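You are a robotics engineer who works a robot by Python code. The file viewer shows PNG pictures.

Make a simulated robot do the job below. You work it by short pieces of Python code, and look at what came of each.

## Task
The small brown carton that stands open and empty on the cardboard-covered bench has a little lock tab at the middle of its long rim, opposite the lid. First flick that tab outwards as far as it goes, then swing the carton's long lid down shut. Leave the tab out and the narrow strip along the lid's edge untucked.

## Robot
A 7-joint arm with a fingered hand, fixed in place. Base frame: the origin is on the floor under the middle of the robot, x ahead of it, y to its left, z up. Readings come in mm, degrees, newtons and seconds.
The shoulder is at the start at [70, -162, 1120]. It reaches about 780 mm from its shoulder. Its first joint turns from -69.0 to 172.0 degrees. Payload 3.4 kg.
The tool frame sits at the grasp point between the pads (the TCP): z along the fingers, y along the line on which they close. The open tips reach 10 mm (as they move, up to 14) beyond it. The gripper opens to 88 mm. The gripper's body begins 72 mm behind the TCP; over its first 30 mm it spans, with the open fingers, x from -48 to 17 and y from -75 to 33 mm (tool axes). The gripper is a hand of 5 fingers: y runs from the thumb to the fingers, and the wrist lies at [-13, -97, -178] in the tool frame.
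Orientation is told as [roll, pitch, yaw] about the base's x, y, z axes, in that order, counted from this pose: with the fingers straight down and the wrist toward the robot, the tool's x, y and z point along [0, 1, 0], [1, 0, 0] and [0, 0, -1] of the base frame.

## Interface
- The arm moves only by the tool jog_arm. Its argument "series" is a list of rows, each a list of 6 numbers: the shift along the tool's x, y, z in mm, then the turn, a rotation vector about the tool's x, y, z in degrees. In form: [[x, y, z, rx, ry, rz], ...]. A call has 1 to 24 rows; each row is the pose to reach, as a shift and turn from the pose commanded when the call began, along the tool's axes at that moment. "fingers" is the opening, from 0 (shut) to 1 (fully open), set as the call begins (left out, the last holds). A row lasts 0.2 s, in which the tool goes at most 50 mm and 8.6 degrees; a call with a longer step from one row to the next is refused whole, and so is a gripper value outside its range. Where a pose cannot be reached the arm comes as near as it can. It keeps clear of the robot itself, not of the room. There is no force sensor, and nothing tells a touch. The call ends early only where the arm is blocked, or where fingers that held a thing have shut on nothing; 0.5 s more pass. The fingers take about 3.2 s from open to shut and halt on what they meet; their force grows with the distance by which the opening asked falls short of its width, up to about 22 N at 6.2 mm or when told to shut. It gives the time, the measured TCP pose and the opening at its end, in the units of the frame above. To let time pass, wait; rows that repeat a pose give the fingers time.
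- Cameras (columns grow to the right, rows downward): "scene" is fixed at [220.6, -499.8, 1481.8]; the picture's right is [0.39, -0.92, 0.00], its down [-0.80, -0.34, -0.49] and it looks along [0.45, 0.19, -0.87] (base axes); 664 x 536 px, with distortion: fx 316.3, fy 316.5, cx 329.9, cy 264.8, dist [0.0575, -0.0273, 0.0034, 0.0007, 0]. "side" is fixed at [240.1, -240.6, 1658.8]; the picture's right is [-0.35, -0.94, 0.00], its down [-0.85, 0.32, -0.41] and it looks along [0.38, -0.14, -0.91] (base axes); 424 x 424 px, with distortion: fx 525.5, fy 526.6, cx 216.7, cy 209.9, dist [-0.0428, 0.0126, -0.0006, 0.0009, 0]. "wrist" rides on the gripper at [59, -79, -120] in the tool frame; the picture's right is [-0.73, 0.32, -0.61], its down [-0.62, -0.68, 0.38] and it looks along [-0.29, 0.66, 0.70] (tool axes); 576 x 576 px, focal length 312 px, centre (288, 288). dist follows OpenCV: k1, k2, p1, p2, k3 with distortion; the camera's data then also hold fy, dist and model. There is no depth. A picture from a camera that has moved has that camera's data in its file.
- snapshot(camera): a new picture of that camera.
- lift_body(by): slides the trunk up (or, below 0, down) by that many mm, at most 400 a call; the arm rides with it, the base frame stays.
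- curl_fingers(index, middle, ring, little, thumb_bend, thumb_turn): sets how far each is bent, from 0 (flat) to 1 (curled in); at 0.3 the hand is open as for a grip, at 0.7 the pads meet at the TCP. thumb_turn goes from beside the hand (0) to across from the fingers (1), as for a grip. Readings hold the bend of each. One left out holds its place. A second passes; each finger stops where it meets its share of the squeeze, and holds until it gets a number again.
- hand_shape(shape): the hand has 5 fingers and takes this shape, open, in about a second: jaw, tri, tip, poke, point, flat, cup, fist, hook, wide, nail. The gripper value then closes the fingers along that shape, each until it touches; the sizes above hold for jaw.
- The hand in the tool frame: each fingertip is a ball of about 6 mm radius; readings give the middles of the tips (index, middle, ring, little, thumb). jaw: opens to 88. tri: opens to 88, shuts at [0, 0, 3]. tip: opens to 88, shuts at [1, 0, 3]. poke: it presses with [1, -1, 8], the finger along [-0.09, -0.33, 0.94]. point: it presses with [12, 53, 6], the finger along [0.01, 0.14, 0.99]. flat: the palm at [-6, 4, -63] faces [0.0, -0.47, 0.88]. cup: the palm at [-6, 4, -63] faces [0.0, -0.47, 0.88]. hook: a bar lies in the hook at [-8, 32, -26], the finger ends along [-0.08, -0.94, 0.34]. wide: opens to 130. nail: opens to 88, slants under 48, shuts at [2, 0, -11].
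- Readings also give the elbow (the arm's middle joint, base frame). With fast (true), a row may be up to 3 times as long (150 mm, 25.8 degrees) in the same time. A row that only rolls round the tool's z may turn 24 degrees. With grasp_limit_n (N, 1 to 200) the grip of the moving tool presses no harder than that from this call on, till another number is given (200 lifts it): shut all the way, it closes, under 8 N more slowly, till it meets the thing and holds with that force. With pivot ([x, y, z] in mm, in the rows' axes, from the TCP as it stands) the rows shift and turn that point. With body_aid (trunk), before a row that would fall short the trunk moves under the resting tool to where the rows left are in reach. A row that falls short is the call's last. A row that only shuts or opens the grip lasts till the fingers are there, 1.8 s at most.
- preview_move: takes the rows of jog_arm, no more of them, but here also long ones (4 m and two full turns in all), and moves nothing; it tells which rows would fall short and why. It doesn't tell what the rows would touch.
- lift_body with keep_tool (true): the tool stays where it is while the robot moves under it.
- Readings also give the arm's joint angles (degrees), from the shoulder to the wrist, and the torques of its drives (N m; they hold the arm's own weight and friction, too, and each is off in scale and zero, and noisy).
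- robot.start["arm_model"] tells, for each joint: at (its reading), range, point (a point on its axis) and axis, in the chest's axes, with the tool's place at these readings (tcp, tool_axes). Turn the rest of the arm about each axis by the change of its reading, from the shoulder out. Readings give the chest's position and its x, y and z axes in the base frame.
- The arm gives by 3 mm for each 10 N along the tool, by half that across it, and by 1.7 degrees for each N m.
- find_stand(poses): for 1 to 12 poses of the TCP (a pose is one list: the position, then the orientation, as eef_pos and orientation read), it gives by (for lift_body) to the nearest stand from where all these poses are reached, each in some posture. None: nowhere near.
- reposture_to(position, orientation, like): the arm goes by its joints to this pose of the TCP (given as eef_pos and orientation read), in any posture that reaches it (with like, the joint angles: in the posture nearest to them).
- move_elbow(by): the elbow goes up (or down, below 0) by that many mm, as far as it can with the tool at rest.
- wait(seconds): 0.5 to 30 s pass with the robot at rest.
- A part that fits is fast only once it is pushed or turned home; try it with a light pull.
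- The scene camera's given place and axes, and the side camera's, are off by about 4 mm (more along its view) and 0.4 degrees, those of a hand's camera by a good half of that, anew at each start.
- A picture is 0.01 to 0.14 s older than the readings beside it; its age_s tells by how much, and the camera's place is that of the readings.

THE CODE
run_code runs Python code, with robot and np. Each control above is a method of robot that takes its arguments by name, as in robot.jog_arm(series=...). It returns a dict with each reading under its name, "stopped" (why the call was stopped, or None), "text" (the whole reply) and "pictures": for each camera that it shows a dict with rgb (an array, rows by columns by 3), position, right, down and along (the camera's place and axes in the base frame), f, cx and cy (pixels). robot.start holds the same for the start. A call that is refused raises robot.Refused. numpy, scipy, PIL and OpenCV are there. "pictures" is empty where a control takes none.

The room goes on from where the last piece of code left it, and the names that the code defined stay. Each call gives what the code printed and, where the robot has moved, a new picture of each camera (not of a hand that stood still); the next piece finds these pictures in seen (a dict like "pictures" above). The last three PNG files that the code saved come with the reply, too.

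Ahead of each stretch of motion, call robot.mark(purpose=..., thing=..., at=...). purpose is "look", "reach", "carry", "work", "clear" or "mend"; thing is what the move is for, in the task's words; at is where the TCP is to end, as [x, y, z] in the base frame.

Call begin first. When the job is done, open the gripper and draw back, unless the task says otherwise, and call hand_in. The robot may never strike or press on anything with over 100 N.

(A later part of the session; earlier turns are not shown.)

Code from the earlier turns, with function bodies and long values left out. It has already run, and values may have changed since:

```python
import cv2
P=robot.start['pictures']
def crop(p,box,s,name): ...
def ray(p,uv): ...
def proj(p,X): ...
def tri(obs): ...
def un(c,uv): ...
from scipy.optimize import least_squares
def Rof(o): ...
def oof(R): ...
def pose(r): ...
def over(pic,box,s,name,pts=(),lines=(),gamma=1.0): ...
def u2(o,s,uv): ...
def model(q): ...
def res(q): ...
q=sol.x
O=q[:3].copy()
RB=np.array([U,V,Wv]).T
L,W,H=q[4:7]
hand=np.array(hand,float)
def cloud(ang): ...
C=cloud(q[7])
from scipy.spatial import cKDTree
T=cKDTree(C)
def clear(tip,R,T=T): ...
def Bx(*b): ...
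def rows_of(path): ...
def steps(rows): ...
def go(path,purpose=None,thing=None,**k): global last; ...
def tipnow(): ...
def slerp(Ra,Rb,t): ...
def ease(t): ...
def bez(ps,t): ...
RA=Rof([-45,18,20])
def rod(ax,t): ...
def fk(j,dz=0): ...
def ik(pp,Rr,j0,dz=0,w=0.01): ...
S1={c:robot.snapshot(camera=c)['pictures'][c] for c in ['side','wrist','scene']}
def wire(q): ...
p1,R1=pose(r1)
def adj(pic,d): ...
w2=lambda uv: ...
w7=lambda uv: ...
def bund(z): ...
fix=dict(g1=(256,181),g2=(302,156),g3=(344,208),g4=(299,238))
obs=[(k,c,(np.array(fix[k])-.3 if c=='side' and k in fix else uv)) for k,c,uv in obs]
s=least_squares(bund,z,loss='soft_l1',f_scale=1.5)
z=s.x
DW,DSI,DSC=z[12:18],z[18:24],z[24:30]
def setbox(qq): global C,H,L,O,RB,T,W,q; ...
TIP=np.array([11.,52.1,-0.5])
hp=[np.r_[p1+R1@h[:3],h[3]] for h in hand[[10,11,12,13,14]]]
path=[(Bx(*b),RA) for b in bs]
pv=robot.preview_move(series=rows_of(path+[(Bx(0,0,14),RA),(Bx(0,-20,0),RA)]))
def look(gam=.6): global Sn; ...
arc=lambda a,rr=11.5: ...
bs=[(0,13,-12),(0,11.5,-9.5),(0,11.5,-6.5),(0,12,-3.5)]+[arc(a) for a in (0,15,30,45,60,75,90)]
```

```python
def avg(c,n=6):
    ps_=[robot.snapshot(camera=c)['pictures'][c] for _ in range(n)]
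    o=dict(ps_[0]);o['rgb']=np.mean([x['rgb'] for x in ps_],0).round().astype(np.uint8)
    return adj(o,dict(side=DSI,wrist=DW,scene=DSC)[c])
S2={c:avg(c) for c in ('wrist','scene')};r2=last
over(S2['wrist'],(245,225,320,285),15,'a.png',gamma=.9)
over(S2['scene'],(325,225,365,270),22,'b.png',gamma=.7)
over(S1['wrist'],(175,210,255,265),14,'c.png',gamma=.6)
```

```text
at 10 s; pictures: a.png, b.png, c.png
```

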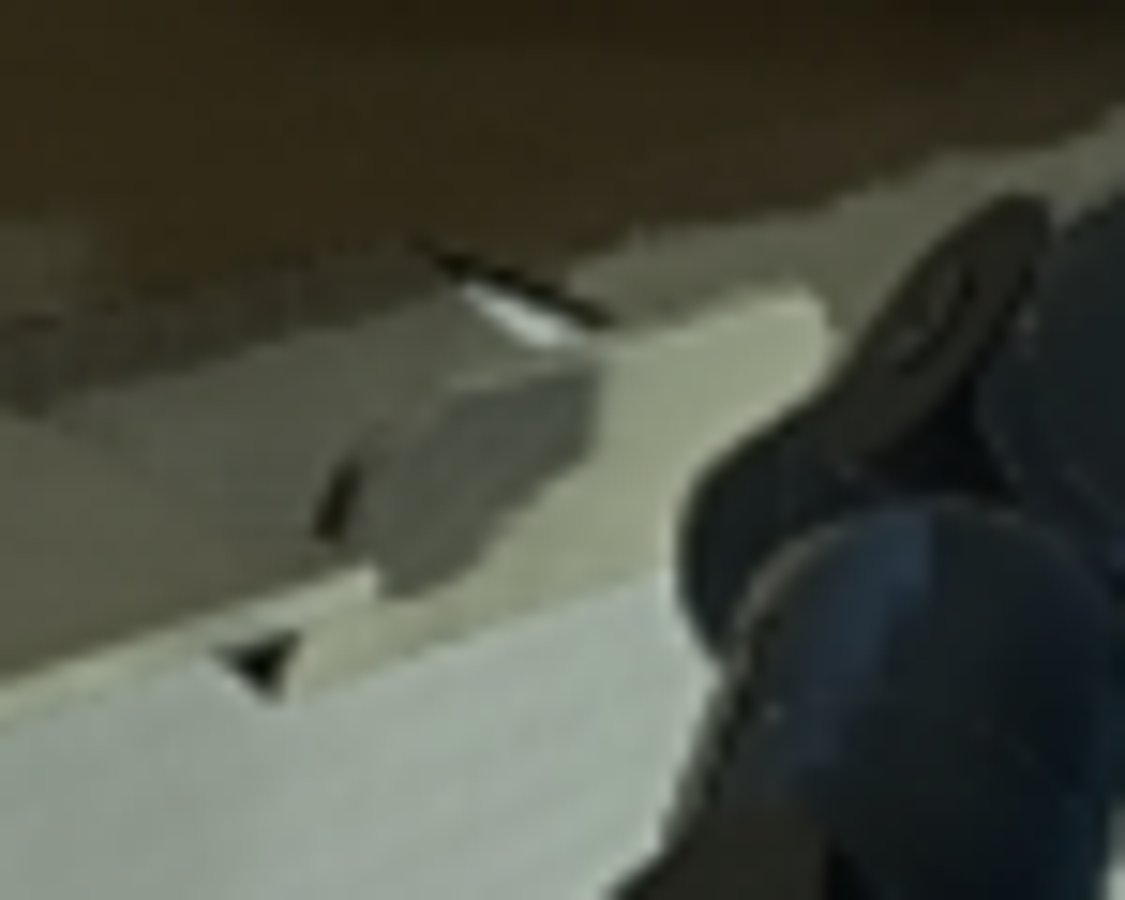

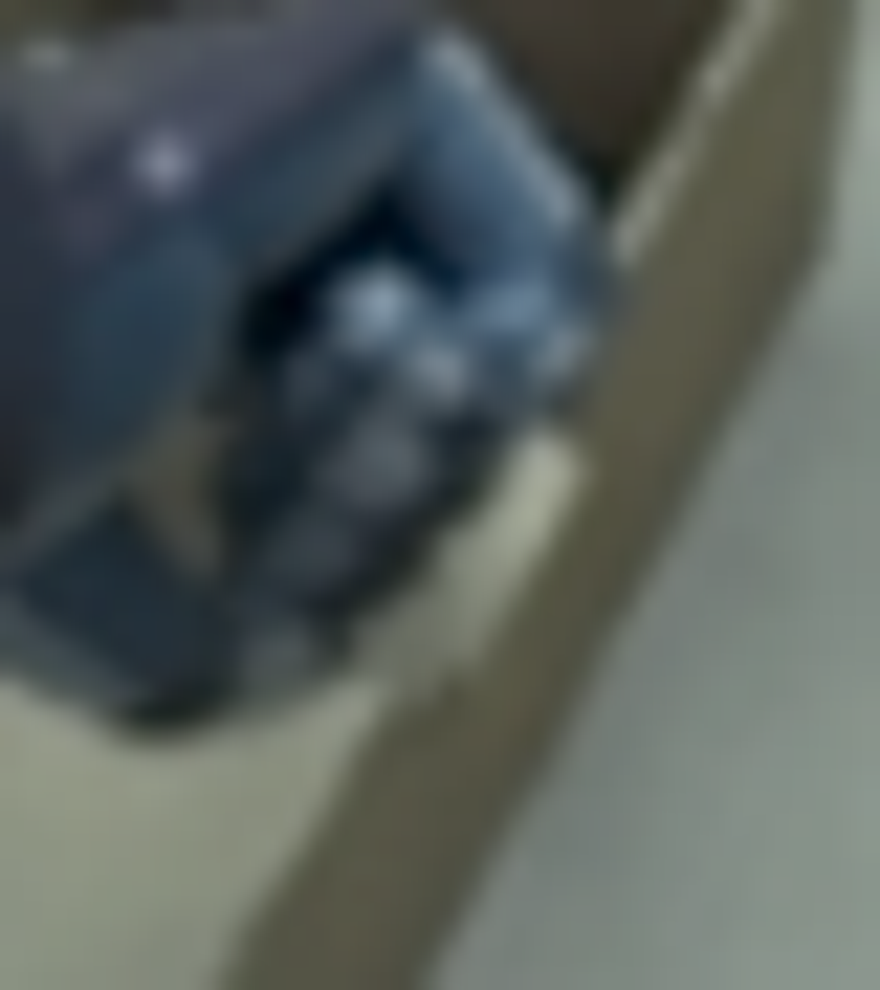

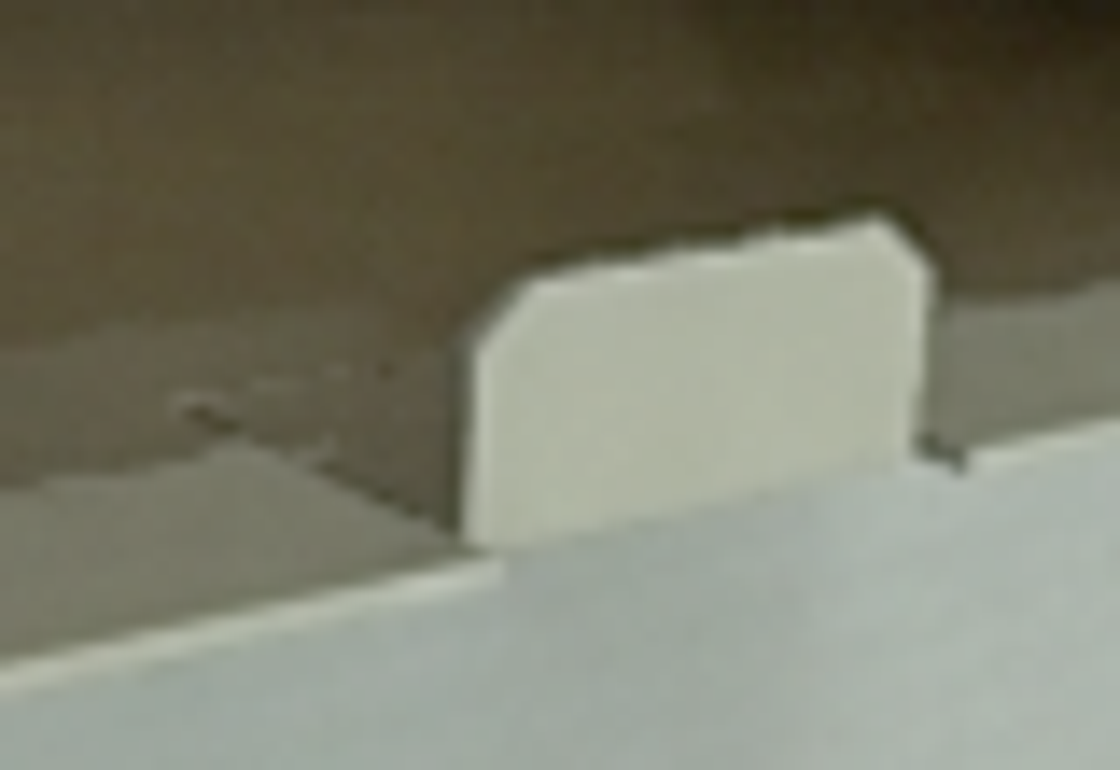

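```python
def hit(pic,uv,axis,val):
    o,v=ray(pic,uv);o=RB.T@(o-O);v=RB.T@v;return (o+v*(val-o[axis])/v[axis]).round(1)
W1=adj(S1['wrist'],DW+z[37:43]);f1=lambda uv:u2((175,210),14,uv);f2=lambda uv:u2((245,225),15,uv)
print('notchN',hit(W1,f1((505,570)),2,0),'notchF',hit(W1,f1((968,462)),2,0),'slit bottom',hit(W1,f1((175,405)),1,1.3),'slit',hit(W1,f1((450,528)),1,1.3))
uN,uF=hit(W1,f1((505,570)),2,0)[0],hit(W1,f1((968,462)),2,0)[0]
print('slit bottom',hit(W1,f1((175,405)),0,uN))
for n,uv,u_ in [('baseN',(478,548),uN+.5),('baseF',(910,455),uF-.5),('chN',(478,355),uN+.5),('chF',(935,272),uF-.5),('tN',(530,285),uN+4),('tF',(875,220),uF-4)]: print(n,hit(W1,f1(uv),0,u_))
W2=S2['wrist'];print('now')
print('notchN',hit(W2,f2((378,578)),2,0));uN2=hit(W2,f2((378,578)),2,0)[0];uF2=uN2+uF-uN
for n,uv,u_ in [('slitF',(405,235),uF2),('baseN',(285,700),uN2+.5),('chN',(365,460),uN2+.5),('chF',(835,335),uF2-.5),('tN',(445,388),uN2+4),('tF',(800,288),uF2-4)]: print(n,hit(W2,f2(uv),0,u_))
f3=lambda uv:u2((325,225),22,uv)
Y,e=tri([(W2,f2((285,700))),(S2['scene'],f3((465,675)))]);print(RB.T@(Y-O),e)
over(W2,(0,0,576,576),2,'a.png',lines=wire(q))
over(P['scene'],(325,225,365,270),22,'b.png',gamma=.7)
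over(P['wrist'],(185,200,235,250),20,'c.png',gamma=.7)
```

```text
notchN [-14.3  -0.9   0. ] notchF [19.2 -0.8  0. ] slit bottom [-17.    1.3 -22.1] slit [-16.8   1.3  -1.4]
slit bottom [-14.3  -0.2 -25.5]
baseN [-13.8  -0.7  -2.6]
baseF [18.7 -1.6 -3.9]
chN [-13.8   9.2  -3.2]
chF [18.7  9.2 -3.3]
tN [-10.3  12.2  -3.6]
tF [15.2 12.1 -4.8]
now
notchN [-16.2   0.5   0. ]
slitF [ 17.3   0.7 -25.6]
baseN [-15.7  -6.1  -3.9]
chN [-15.7   4.5  -1.7]
chF [16.8  3.6 -2. ]
tN [-12.2   6.9  -1. ]
tF [13.3  6.3 -2. ]
[-13.99901716  -6.61178648  -4.76672748] [[0.6, -0.4], [0.0, 0.2]]
at 10 s; pictures: a.png, b.png, c.png
```

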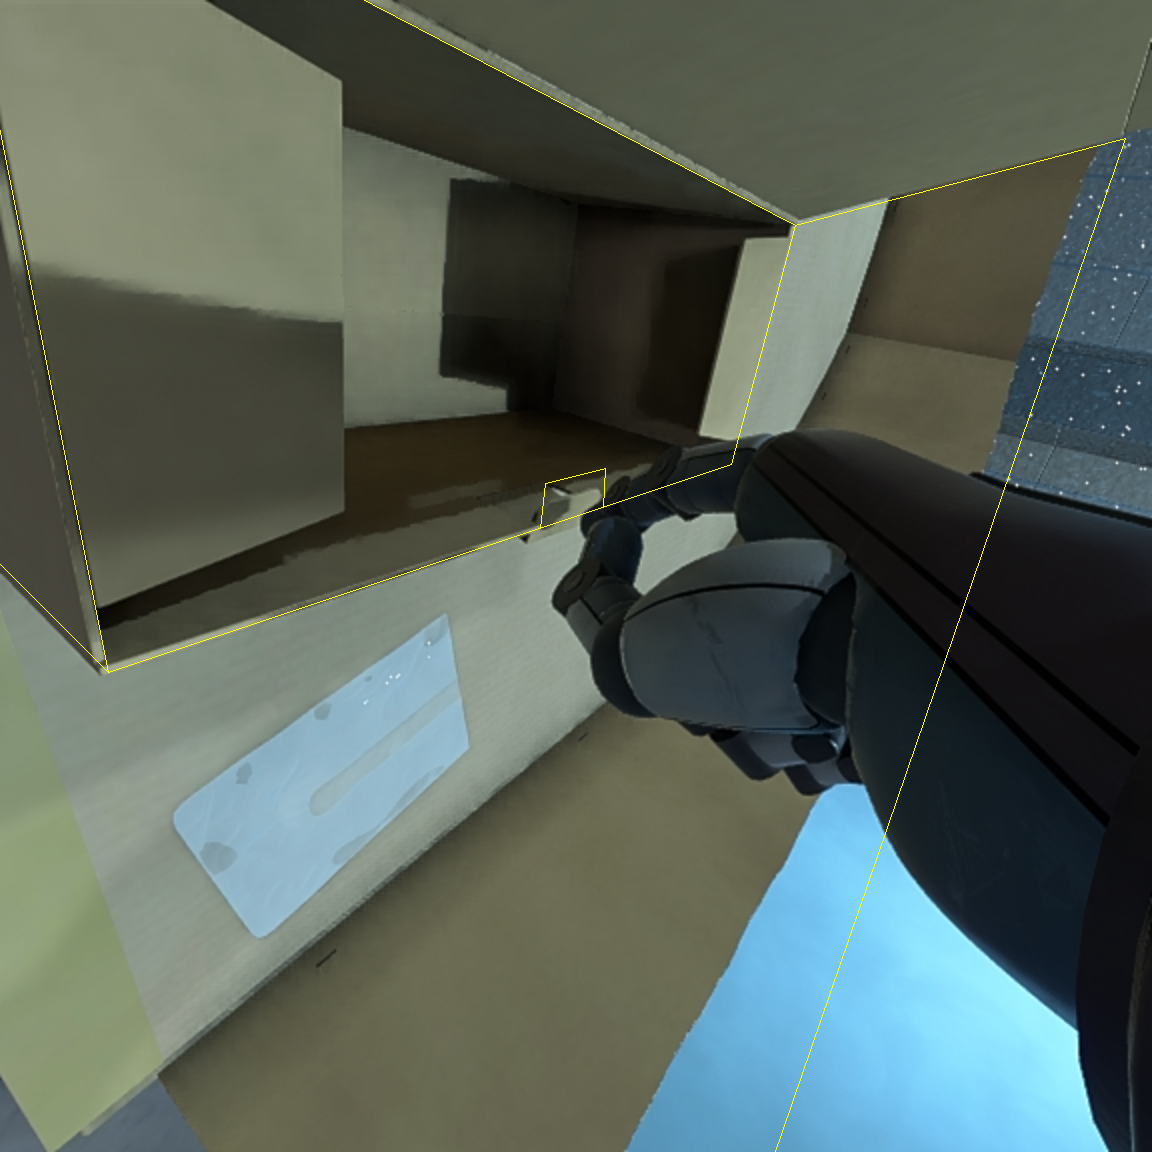

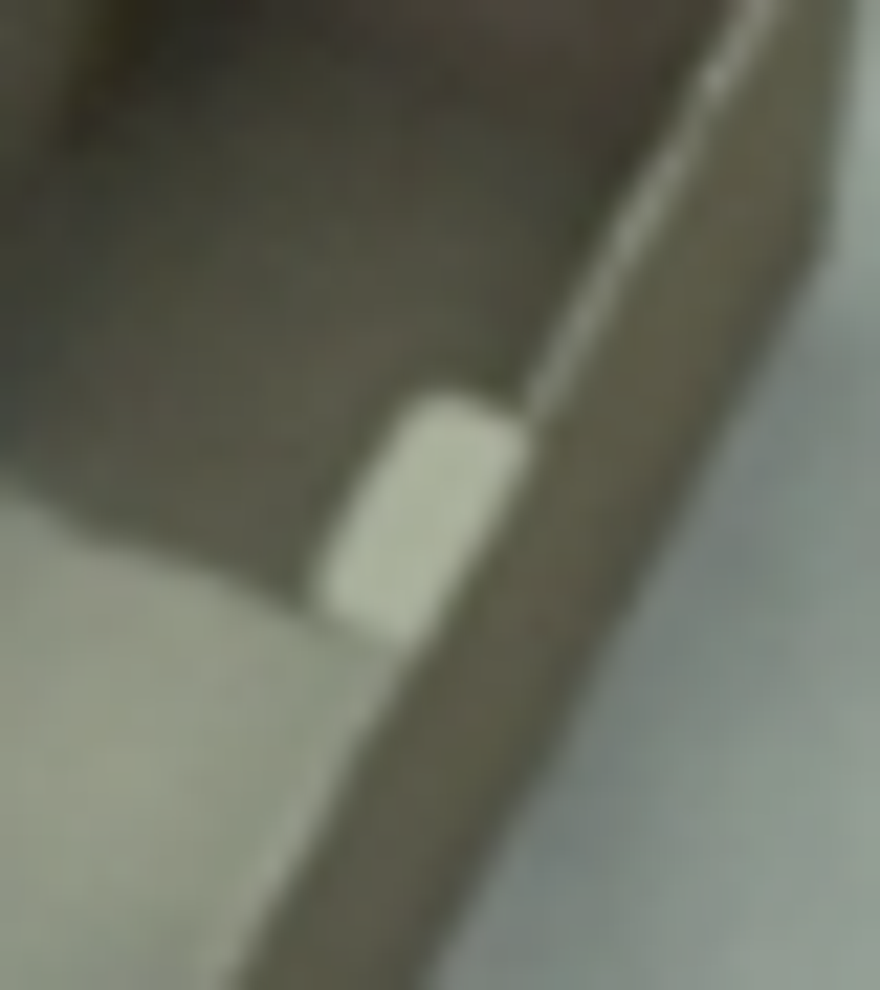

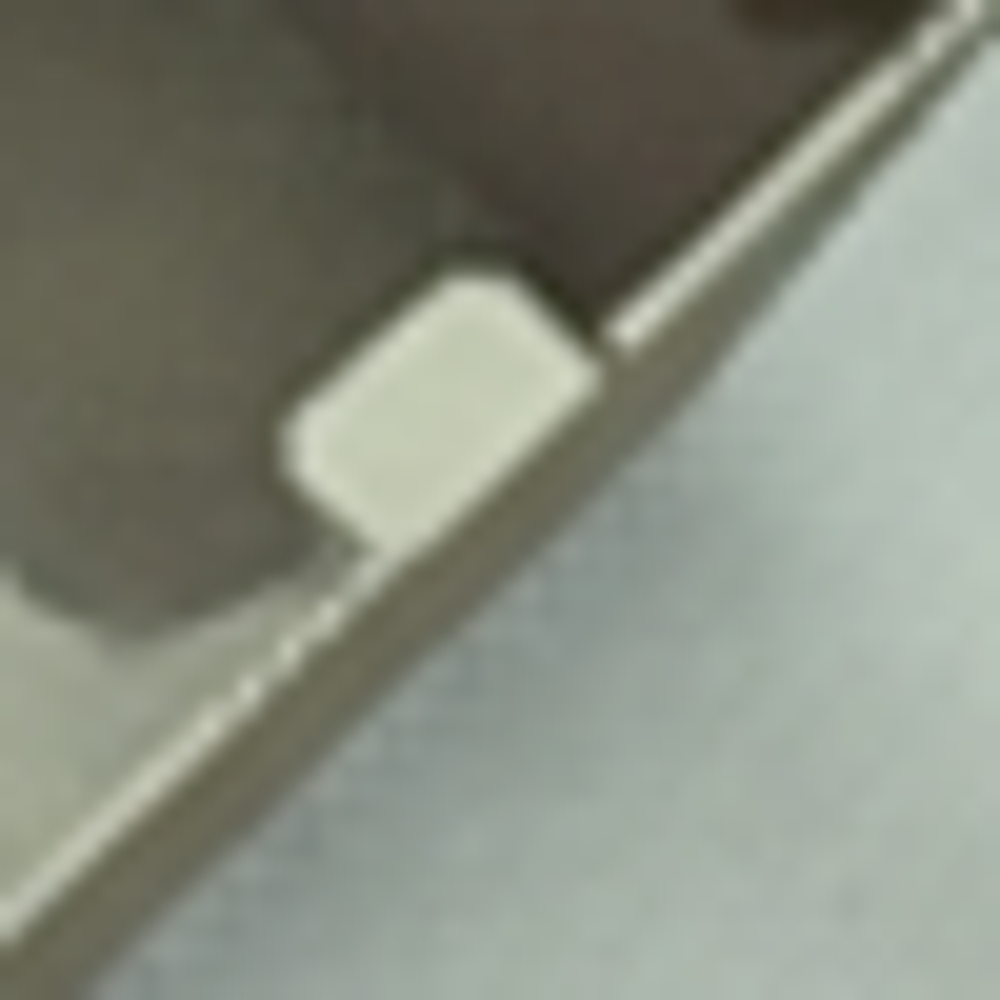

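```python
RB2=Rof([-30,18,15])
def ball(th,al=None):
    if al is None: al=np.interp(th,[15,90],[-18,22])
    b=np.radians(th-29);al=np.radians(al)
    return (0,0.7-24.5*np.sin(b)+6.7*np.cos(al),-25.5+24.5*np.cos(b)+6.7*np.sin(al))
bs=[(0,8,10),(0,14,6),(0,16.5,1),(0,16,-4)]
p_a=[(Bx(*b),slerp(RA,RB2,(i+1)/4)) for i,b in enumerate(bs)]
p_b=[(Bx(*ball(t)),RB2) for t in (15,22,29,36,43,50,56)]
print([np.round(ball(t),1) for t in (15,36,56,90)],[round(clear(*x)[0]) for x in p_a+p_b],clear(Bx(*ball(90)),RB2))
pv=robot.preview_move(series=rows_of(p_a+p_b));print(pv['text'])
def tabw(th):
    t=np.radians(th);f=lambda u_,a,b:Bx(u_,0.7+a*np.cos(t)-b*np.sin(t),-25.5+a*np.sin(t)+b*np.cos(t))
    return [[f(-16,-.7,0),f(-16,-.7,22.5),f(-16,9,22.5),f(-12.5,12,22.5),f(13.5,12,22.5),f(17,9,22.5),f(17,-.7,22.5),f(17,-.7,0)]]
def look(th,gam=.7):
    global Sn
    Sn={c:avg(c,3) for c in ('side','wrist','scene')}
    p,R=pose(last);t=[np.r_[p+R@np.array(last['fingertips'][0]),6]]
    over(Sn['wrist'],(225,195,355,315),8,'a.png',t,lines=wire(q)[:2]+tabw(th),gamma=gam)
    over(Sn['scene'],(290,195,380,310),9,'b.png',t,lines=wire(q)[:2]+tabw(th),gamma=gam)
    over(Sn['wrist'],(0,0,576,576),2,'c.png',lines=wire(q)[:2])
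if 'every row' in pv['text']:
    go(p_a,"mend","lock tab");go(p_b,"work","lock tab");look(56)
```

```text
[array([ 0. , 13. , -3.8]), array([ 0. ,  4.4, -2. ]), array([ 0. , -3.7, -3.2]), array([  0. , -14.5, -11.1])] [23, 25, 21, 22, 19, 17, 14, 12, 10, 7, 5] (np.float64(-3.565086020253198), np.int64(0))
every row is in reach
fingertips at the last pose, as now bent (base frame): [[613.0, -377.0, 825.0], [573.0, -380.0, 892.0], [577.0, -388.0, 903.0], [581.0, -394.0, 910.0], [591.0, -368.0, 849.0]]
t: 11.1
eef_pos: [569.8, -376.7, 844.7]
orientation: [-30.1, 17.9, 14.9]
grip_width: 80.7
shape: point
bend: [0.29, 1.0, 1.0, 1.0, 0.99, 0.87]
fingertips: [[11.0, 52.1, -0.5], [-7.9, -5.6, -48.5], [-20.8, -7.6, -52.8], [-31.0, -8.0, -55.7], [15.2, 26.0, -22.0]]
joint angles: [86.8, 54.3, -104.6, 80.8, 58.1, -59.4, 11.0]
joint torques: [11.79, 0.34, 5.85, 0.18, -0.22, 0.11, -0.03]
elbow: [270.3, -396.5, 1101.8]
joints allow a turn about the tool's z of: [70.0, -60.0]
trunk travel left (down, up): [-606.0, 334.0]
chest position: [0.5, -1.3, 1122.6]
chest axes: [[1.0, 0.0, -0.0008], [0.0, 1.0, 0.0021], [0.0008, -0.0021, 1.0]]
stopped None err [-0.9  1.8 -0.9] [-0.1 -0.1 -0.1] tip in box [-1.  17.7 -4.9]
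t: 12.8
eef_pos: [570.5, -396.5, 845.8]
orientation: [-29.9, 17.9, 15.0]
grip_width: 80.7
shape: point
bend: [0.29, 1.0, 1.0, 1.0, 0.99, 0.87]
fingertips: [[11.0, 52.1, -0.5], [-7.9, -5.6, -48.5], [-20.8, -7.6, -52.8], [-31.0, -8.0, -55.7], [15.2, 26.0, -22.0]]
joint angles: [86.6, 55.8, -104.0, 78.5, 59.6, -57.8, 7.2]
joint torques: [11.35, 1.49, 5.38, 0.4, -0.39, 0.14, 0.06]
elbow: [262.9, -401.1, 1104.1]
joints allow a turn about the tool's z of: [70.0, -60.0]
trunk travel left (down, up): [-606.0, 334.0]
chest position: [0.6, -1.4, 1122.6]
chest axes: [[1.0, 0.0, -0.0009], [0.0, 1.0, 0.0022], [0.0009, -0.0022, 1.0]]
stopped None err [ 0.8  1.8 -0.6] [ 0.1 -0.1 -0. ] tip in box [ 0.8 -1.9 -3.7]
at 13 s; pictures: scene, wrist, side, a.png, b.png, c.png
```

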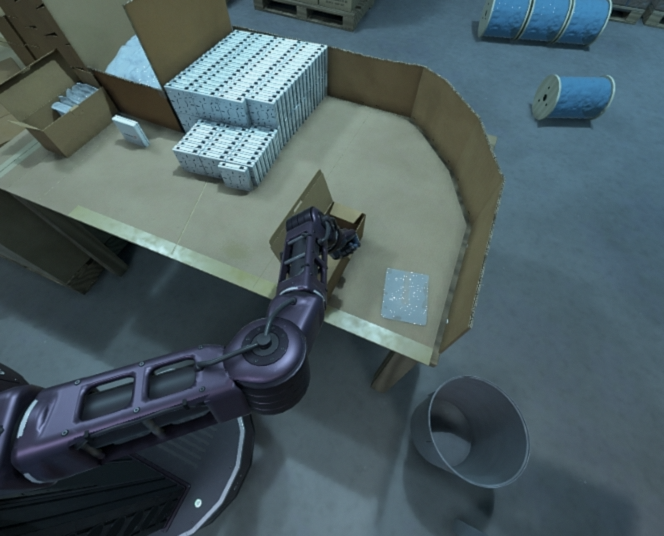

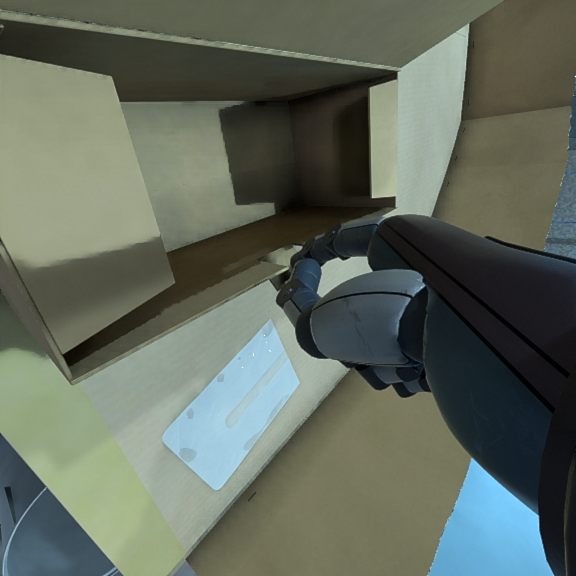

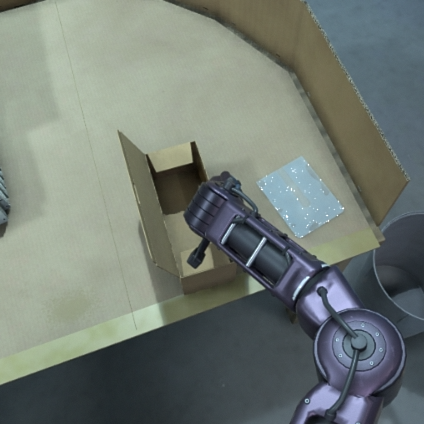

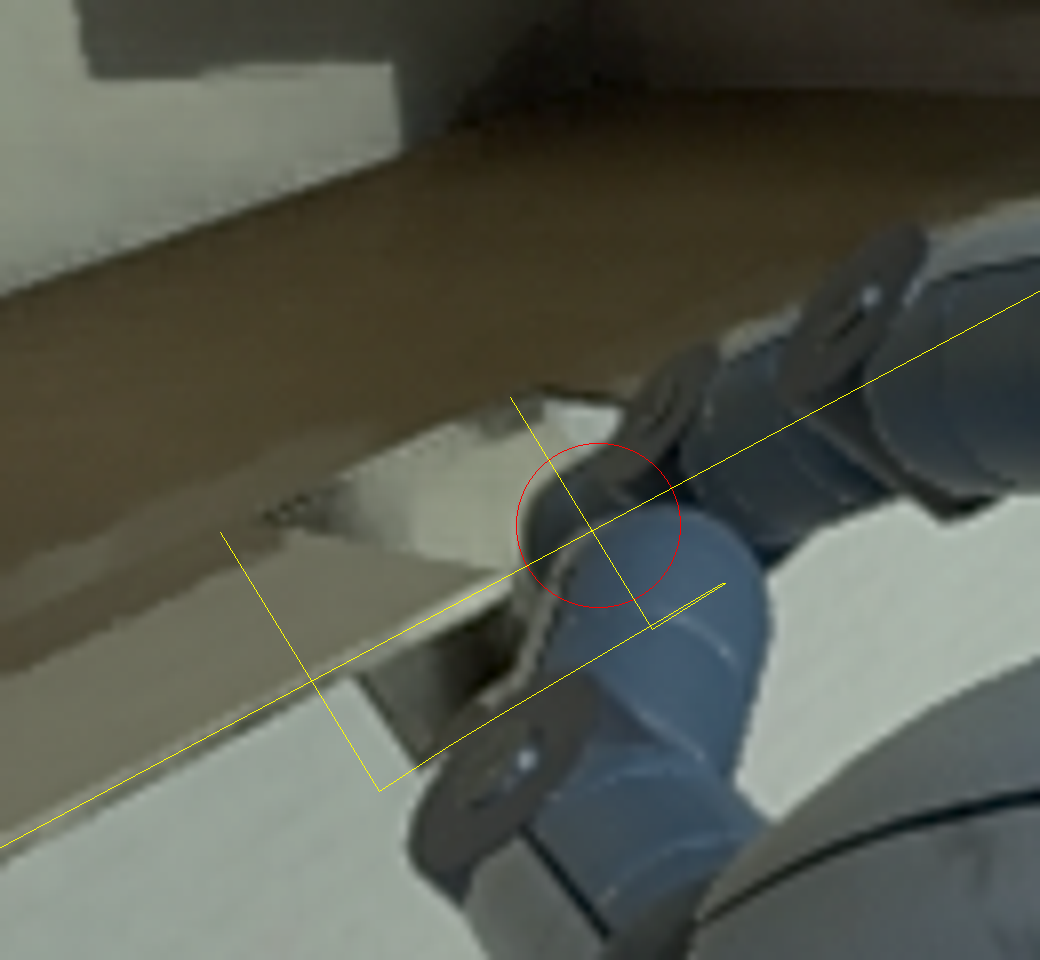

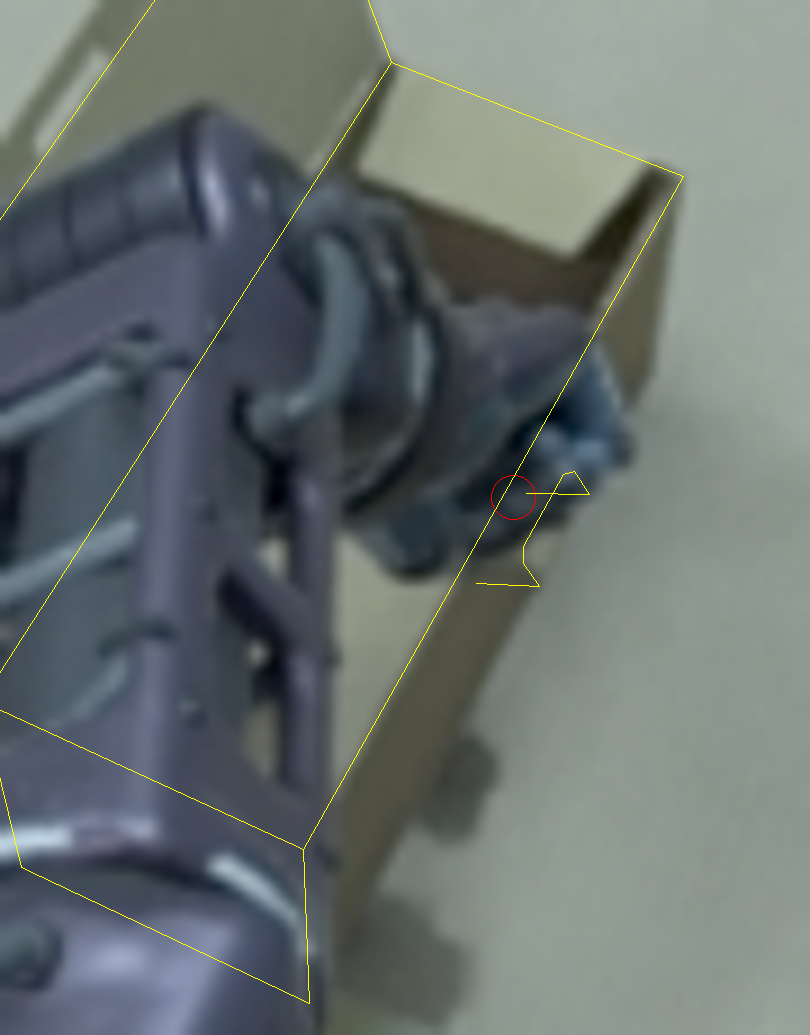

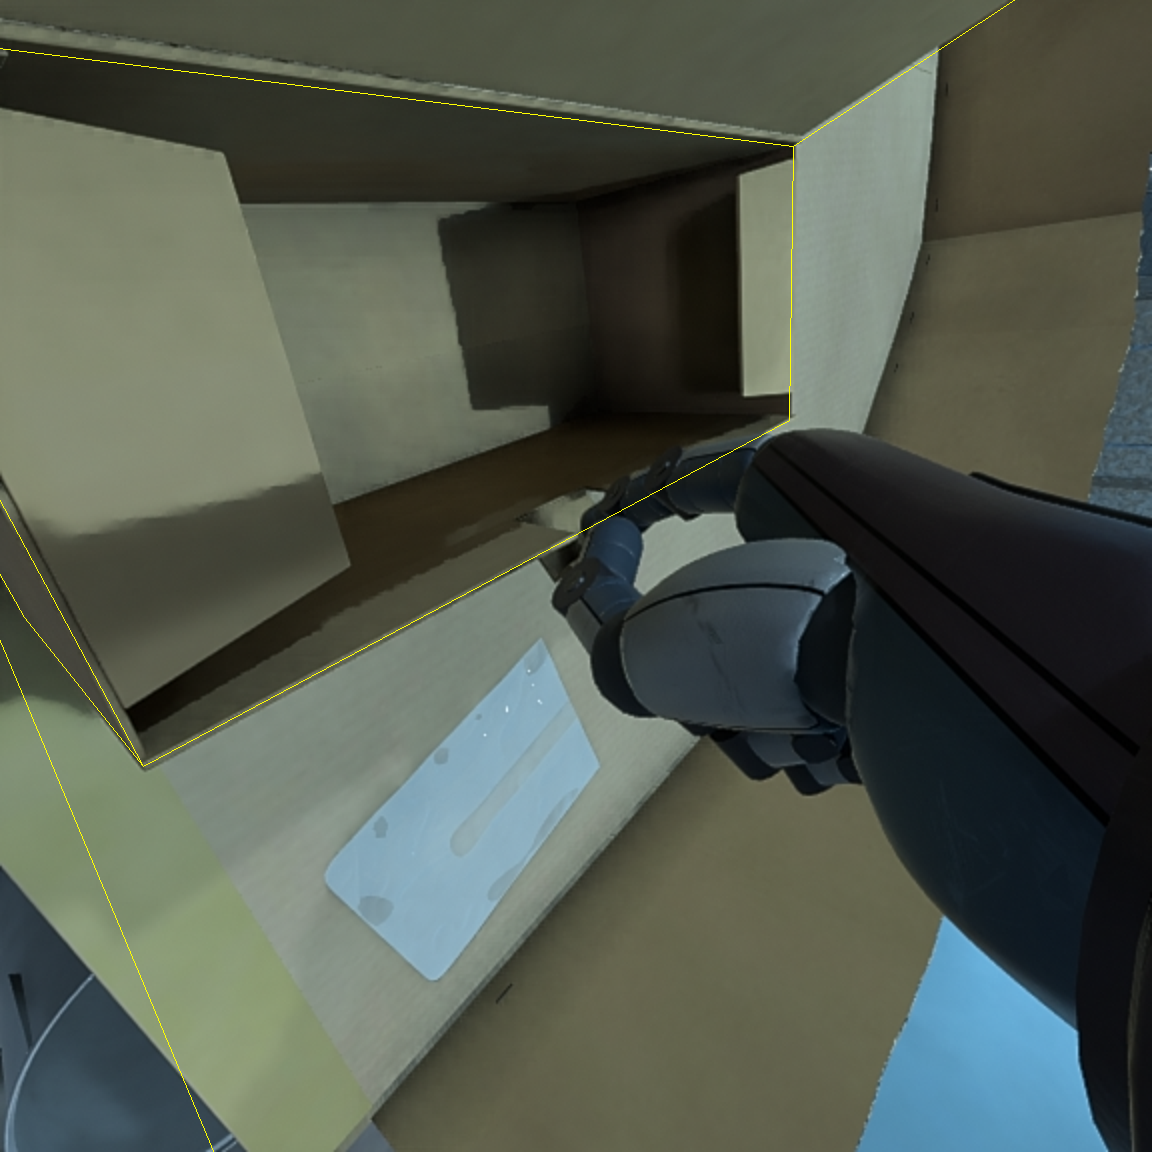

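```python
def shift(a,b,box):
    g=lambda p:cv2.GaussianBlur(cv2.cvtColor(p['rgb'],cv2.COLOR_RGB2GRAY).astype(np.float32),(0,0),.7)
    A,B=g(a),g(b);x0,y0,x1,y1=box;m=14
    t=A[y0:y1,x0:x1];rr=cv2.matchTemplate(B[y0-m:y1+m,x0-m:x1+m],t,cv2.TM_CCOEFF_NORMED);_,mx,_,l=cv2.minMaxLoc(rr)
    w=np.array([[1,0,x0+l[0]-m],[0,1,y0+l[1]-m]],np.float32)
    cc,w=cv2.findTransformECC(t,B,w,cv2.MOTION_TRANSLATION,(3,60,1e-5),None,1)
    return (w[:,2]-[x0,y0]).round(2),round(cc,3)
def moved(ref=None):
    ref=ref or P
    for n,b in dict(farR=(180,135,203,165),farL=(140,146,165,178),lidF=(112,124,134,150),nearL=(172,276,195,298)).items(): print(n,*shift(ref['side'],Sn['side'],b))
moved()
RB3=Rof([-22,18,12])
ths=(63,69,74,79)
go([(Bx(*ball(t)),slerp(RB2,RB3,(i+1)/len(ths))) for i,t in enumerate(ths)],"work","lock tab");look(76);moved()
```

```text
farR [-0.01 -0.02] 0.999
farL [ 0.04 -0.  ] 1.0
lidF [-0.02 -0.01] 1.0
nearL [ 0.03 -0.02] 0.999
t: 14.1
eef_pos: [568.2, -403.8, 839.6]
orientation: [-21.8, 17.9, 12.1]
grip_width: 80.7
shape: point
bend: [0.29, 1.0, 1.0, 1.0, 0.99, 0.87]
fingertips: [[11.0, 52.1, -0.5], [-7.9, -5.6, -48.5], [-20.8, -7.6, -52.8], [-31.0, -8.0, -55.7], [15.2, 26.0, -22.0]]
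joint angles: [85.0, 55.4, -101.2, 71.7, 69.4, -56.8, 3.5]
joint torques: [12.1, 1.65, 5.06, 0.18, -0.24, 0.22, 0.05]
elbow: [268.2, -399.6, 1100.9]
joints allow a turn about the tool's z of: [80.0, -50.0]
trunk travel left (down, up): [-606.0, 334.0]
chest position: [0.7, -1.4, 1122.6]
chest axes: [[1.0, 0.0, -0.001], [0.0, 1.0, 0.0022], [0.001, -0.0022, 1.0]]
stopped None err [ 0.4  0.7 -0.8] [ 0.2 -0.1  0. ] tip in box [  0.3 -10.8  -8.6]
farR [0.02 0.01] 0.999
farL [0.02 0.02] 1.0
lidF [-0.02  0.01] 1.0
nearL [ 0.03 -0.03] 0.999
at 14 s; pictures: scene, wrist, side, a.png, b.png, c.png
```

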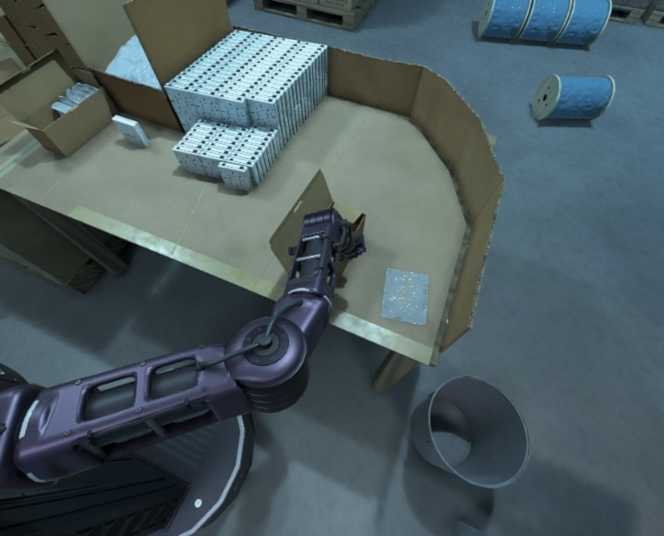

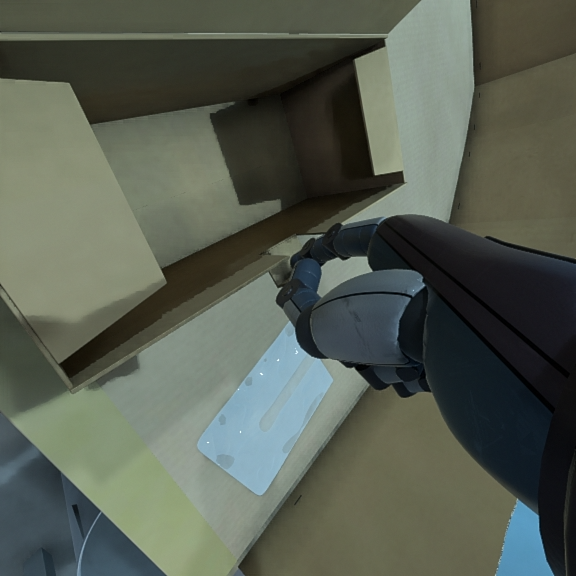

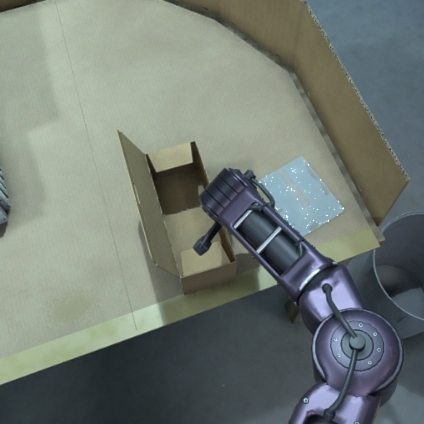

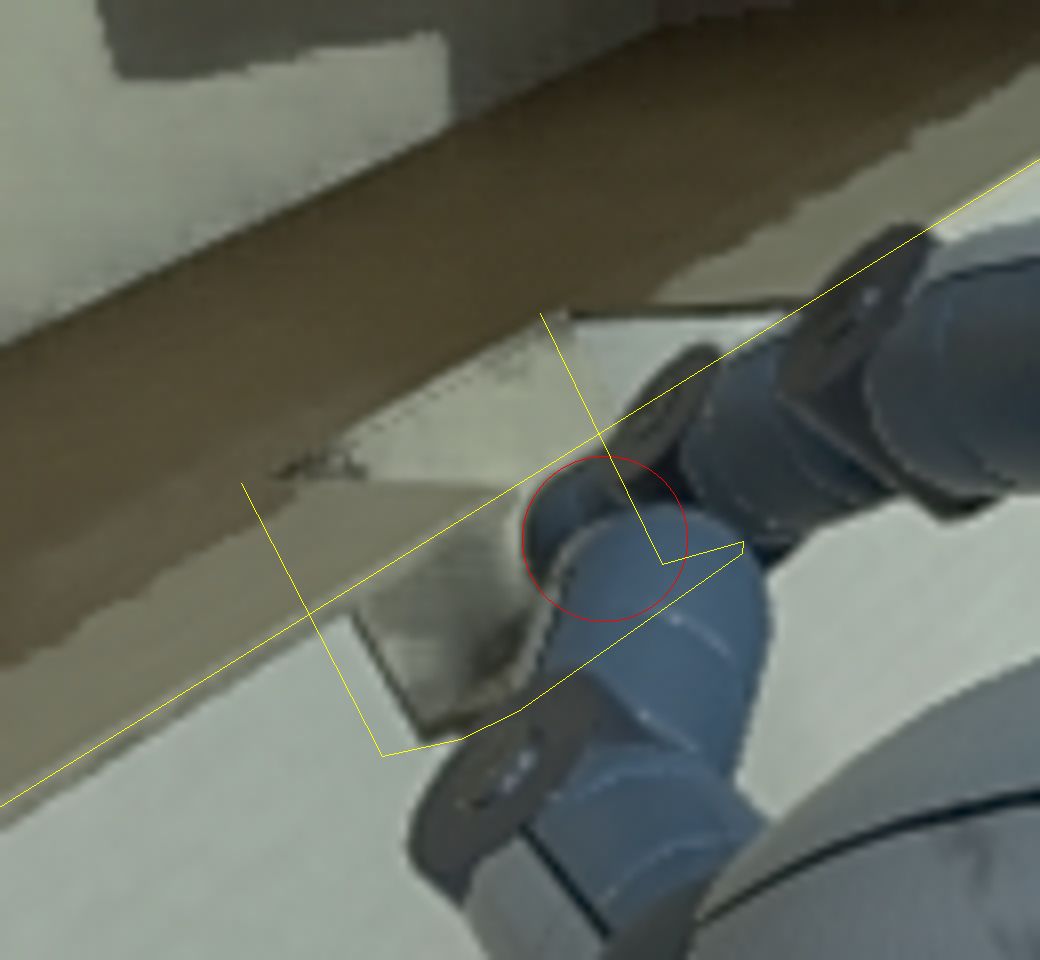

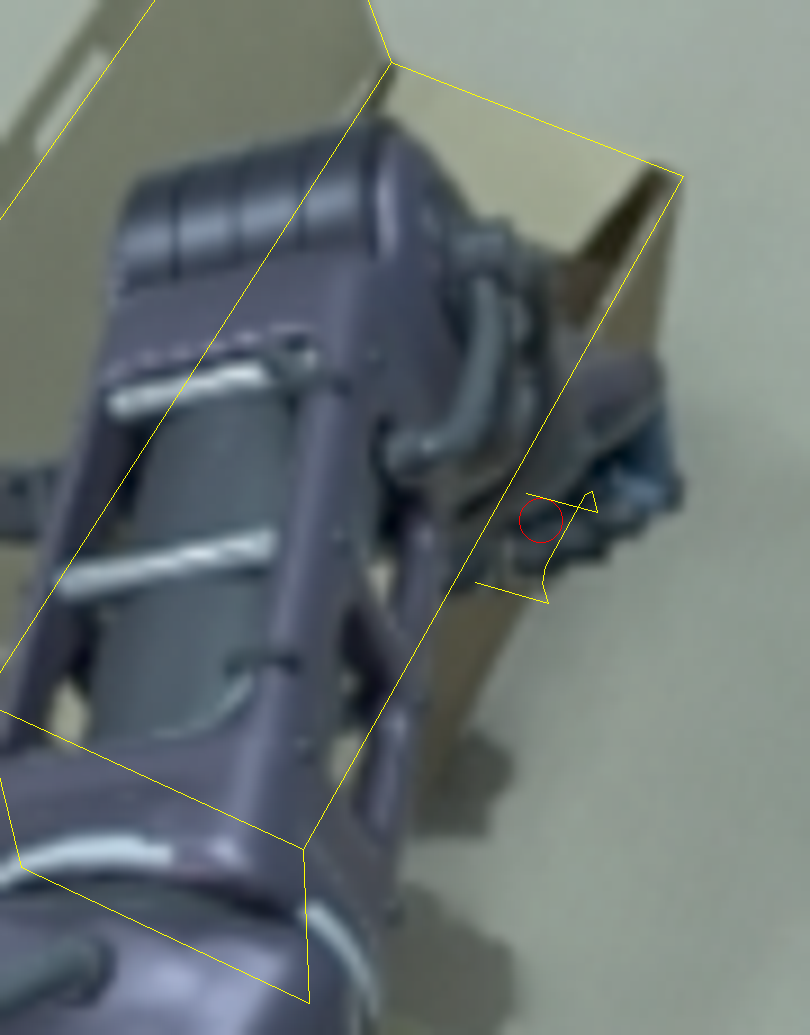

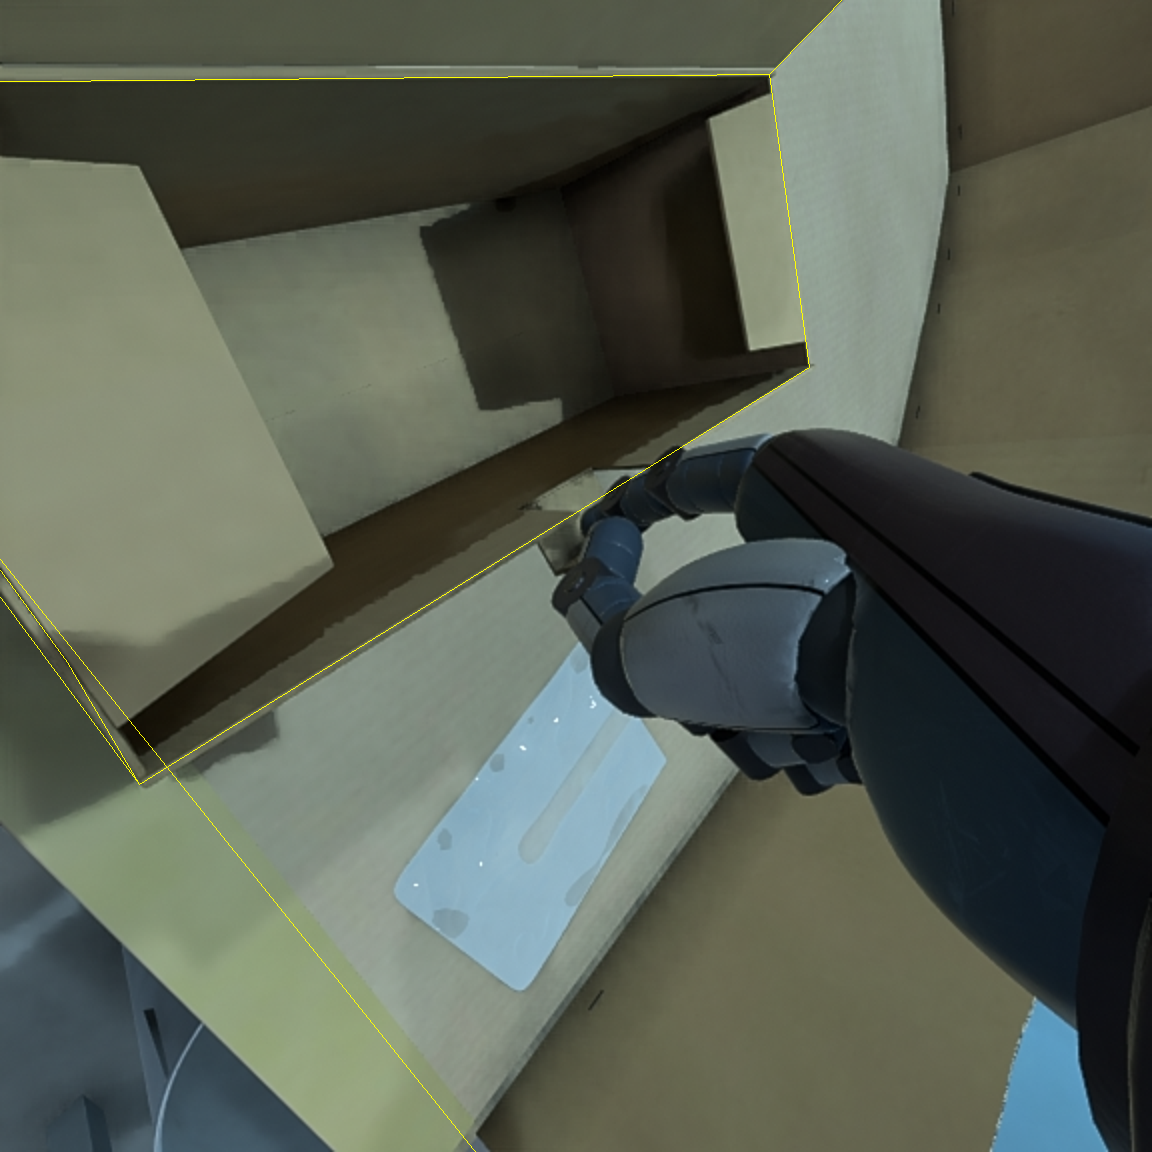

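```python
f8=lambda uv:u2((225,195),8,uv);Wn=Sn['wrist'];S3=Sn
for n,uv in dict(hN=(275,478),hF=(560,312),rimN=(525,490),rimF=(800,305)).items(): print(n,hit(Wn,f8(uv),1,0.3),hit(Wn,f8(uv),0,-15 if n[-1]=='N' else 18.5))
print('corner',hit(Wn,f8((425,742)),0,-14.5))
for o in ([-22,18,12],[-12,20,12],[-5,22,12]):
    print(o,(RB.T@Rof(o)@(np.array([15.2,26,-22])-TIP)).round(1),(RB.T@Rof(o)@(np.array([-8,2,-22])-TIP)).round(1))
over(Wn,(245,220,335,300),12,'a.png',gamma=.8)
```

```text
hN [-14.5   0.3 -24.2] [-15.    0.6 -23.4]
hF [ 17.7   0.3 -24.8] [ 18.5   0.  -25.6]
rimN [-15.3   0.3   2.3] [-15.    0.1   1.9]
rimF [16.9  0.3  0.3] [18.5 -0.3 -1. ]
corner [-14.5 -20.6 -17.3]
[-22, 18, 12] [-21.6   6.5  25.5] [-35.4 -19.5  41.2]
[-12, 20, 12] [-19.3   3.7  27.9] [-33.5 -23.7  40.6]
[-5, 22, 12] [-17.3   1.6  29.3] [-32.  -26.3  40.2]
at 14 s; pictures: a.png
```

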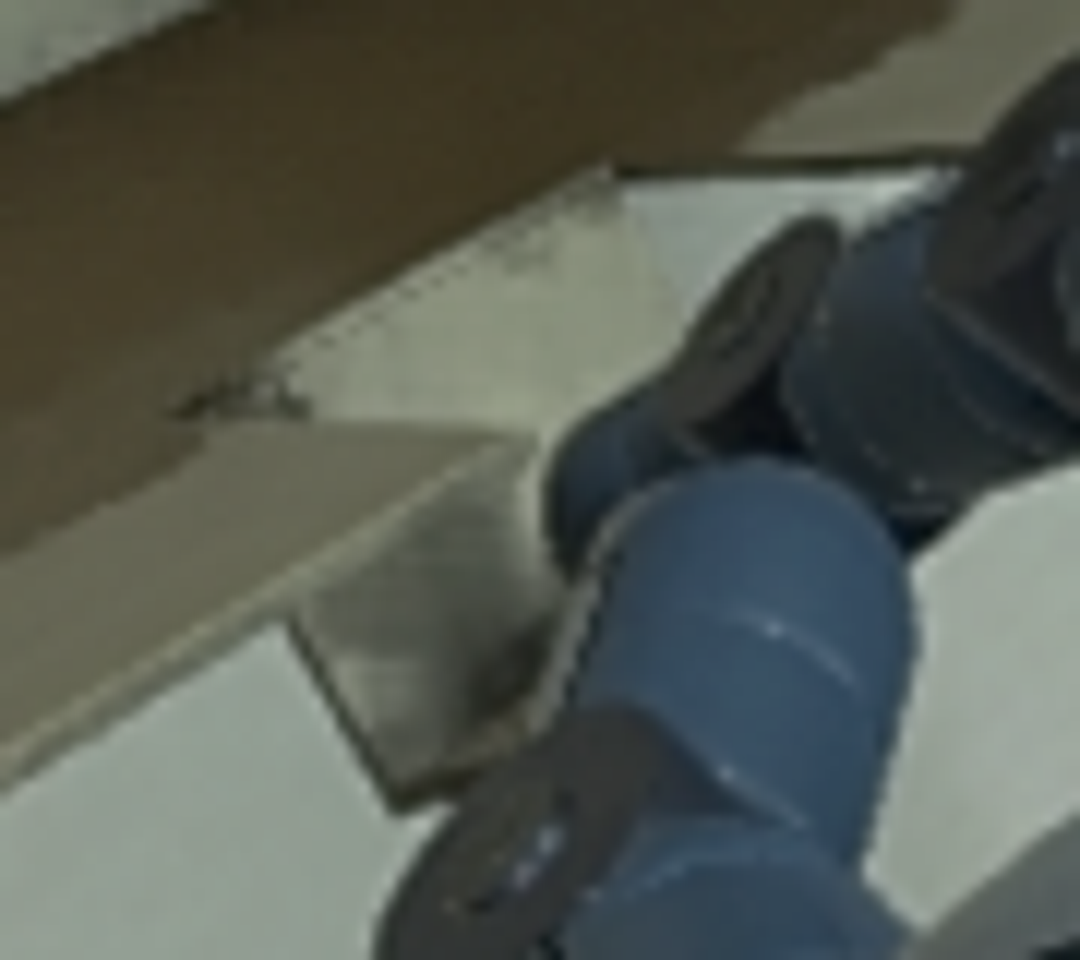

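```python
def ball2(th,a,b=15.7):
    t=np.radians(th);return (1,0.5+a*np.cos(t)-b*np.sin(t)-.6,-24.3+a*np.sin(t)+b*np.cos(t)+.7)
def tabw(th):
    t=np.radians(th);f=lambda u_,a,b:Bx(u_+1.5,0.5+a*np.cos(t)-b*np.sin(t),-24.3+a*np.sin(t)+b*np.cos(t))
    return [[f(-16,-.7,0),f(-16,-.7,22.2),f(-16,9,22.2),f(-12.5,12,22.2),f(12.5,12,22.2),f(16,9,22.2),f(16,-.7,22.2),f(16,-.7,0)]]
RB4=Rof([-16,19,12])
sq=[(77,10.3),(84,9.5),(90,8.7),(96,8)]
go([(Bx(*ball2(*t)),slerp(RB3,RB4,(i+1)/len(sq))) for i,t in enumerate(sq)],"work","lock tab");look(96);moved()
```

```text
t: 15.3
eef_pos: [568.1, -408.2, 830.4]
orientation: [-16.0, 19.2, 12.0]
grip_width: 80.7
shape: point
bend: [0.29, 1.0, 1.0, 1.0, 0.99, 0.87]
fingertips: [[11.0, 52.1, -0.5], [-7.9, -5.6, -48.5], [-20.8, -7.6, -52.8], [-31.0, -8.0, -55.7], [15.2, 26.0, -22.0]]
joint angles: [83.0, 53.9, -98.9, 64.1, 78.1, -56.7, -3.4]
joint torques: [12.06, 1.78, 5.13, -0.06, -0.03, 0.22, -0.04]
elbow: [270.2, -394.6, 1097.0]
joints allow a turn about the tool's z of: [90.0, -40.0]
trunk travel left (down, up): [-606.0, 334.0]
chest position: [0.6, -1.4, 1122.6]
chest axes: [[1.0, 0.0, -0.0009], [0.0, 1.0, 0.0022], [0.0009, -0.0022, 1.0]]
stopped None err [-0.5  1.6 -0.4] [-0.   0.2  0. ] tip in box [  0.3 -15.  -17.9]
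farR [ 0.06 -0.03] 0.999
farL [0.05 0.01] 1.0
lidF [-0.03 -0.  ] 1.0
nearL [ 0.12 -0.06] 0.997
at 15 s; pictures: scene, wrist, side, a.png, b.png, c.png
```

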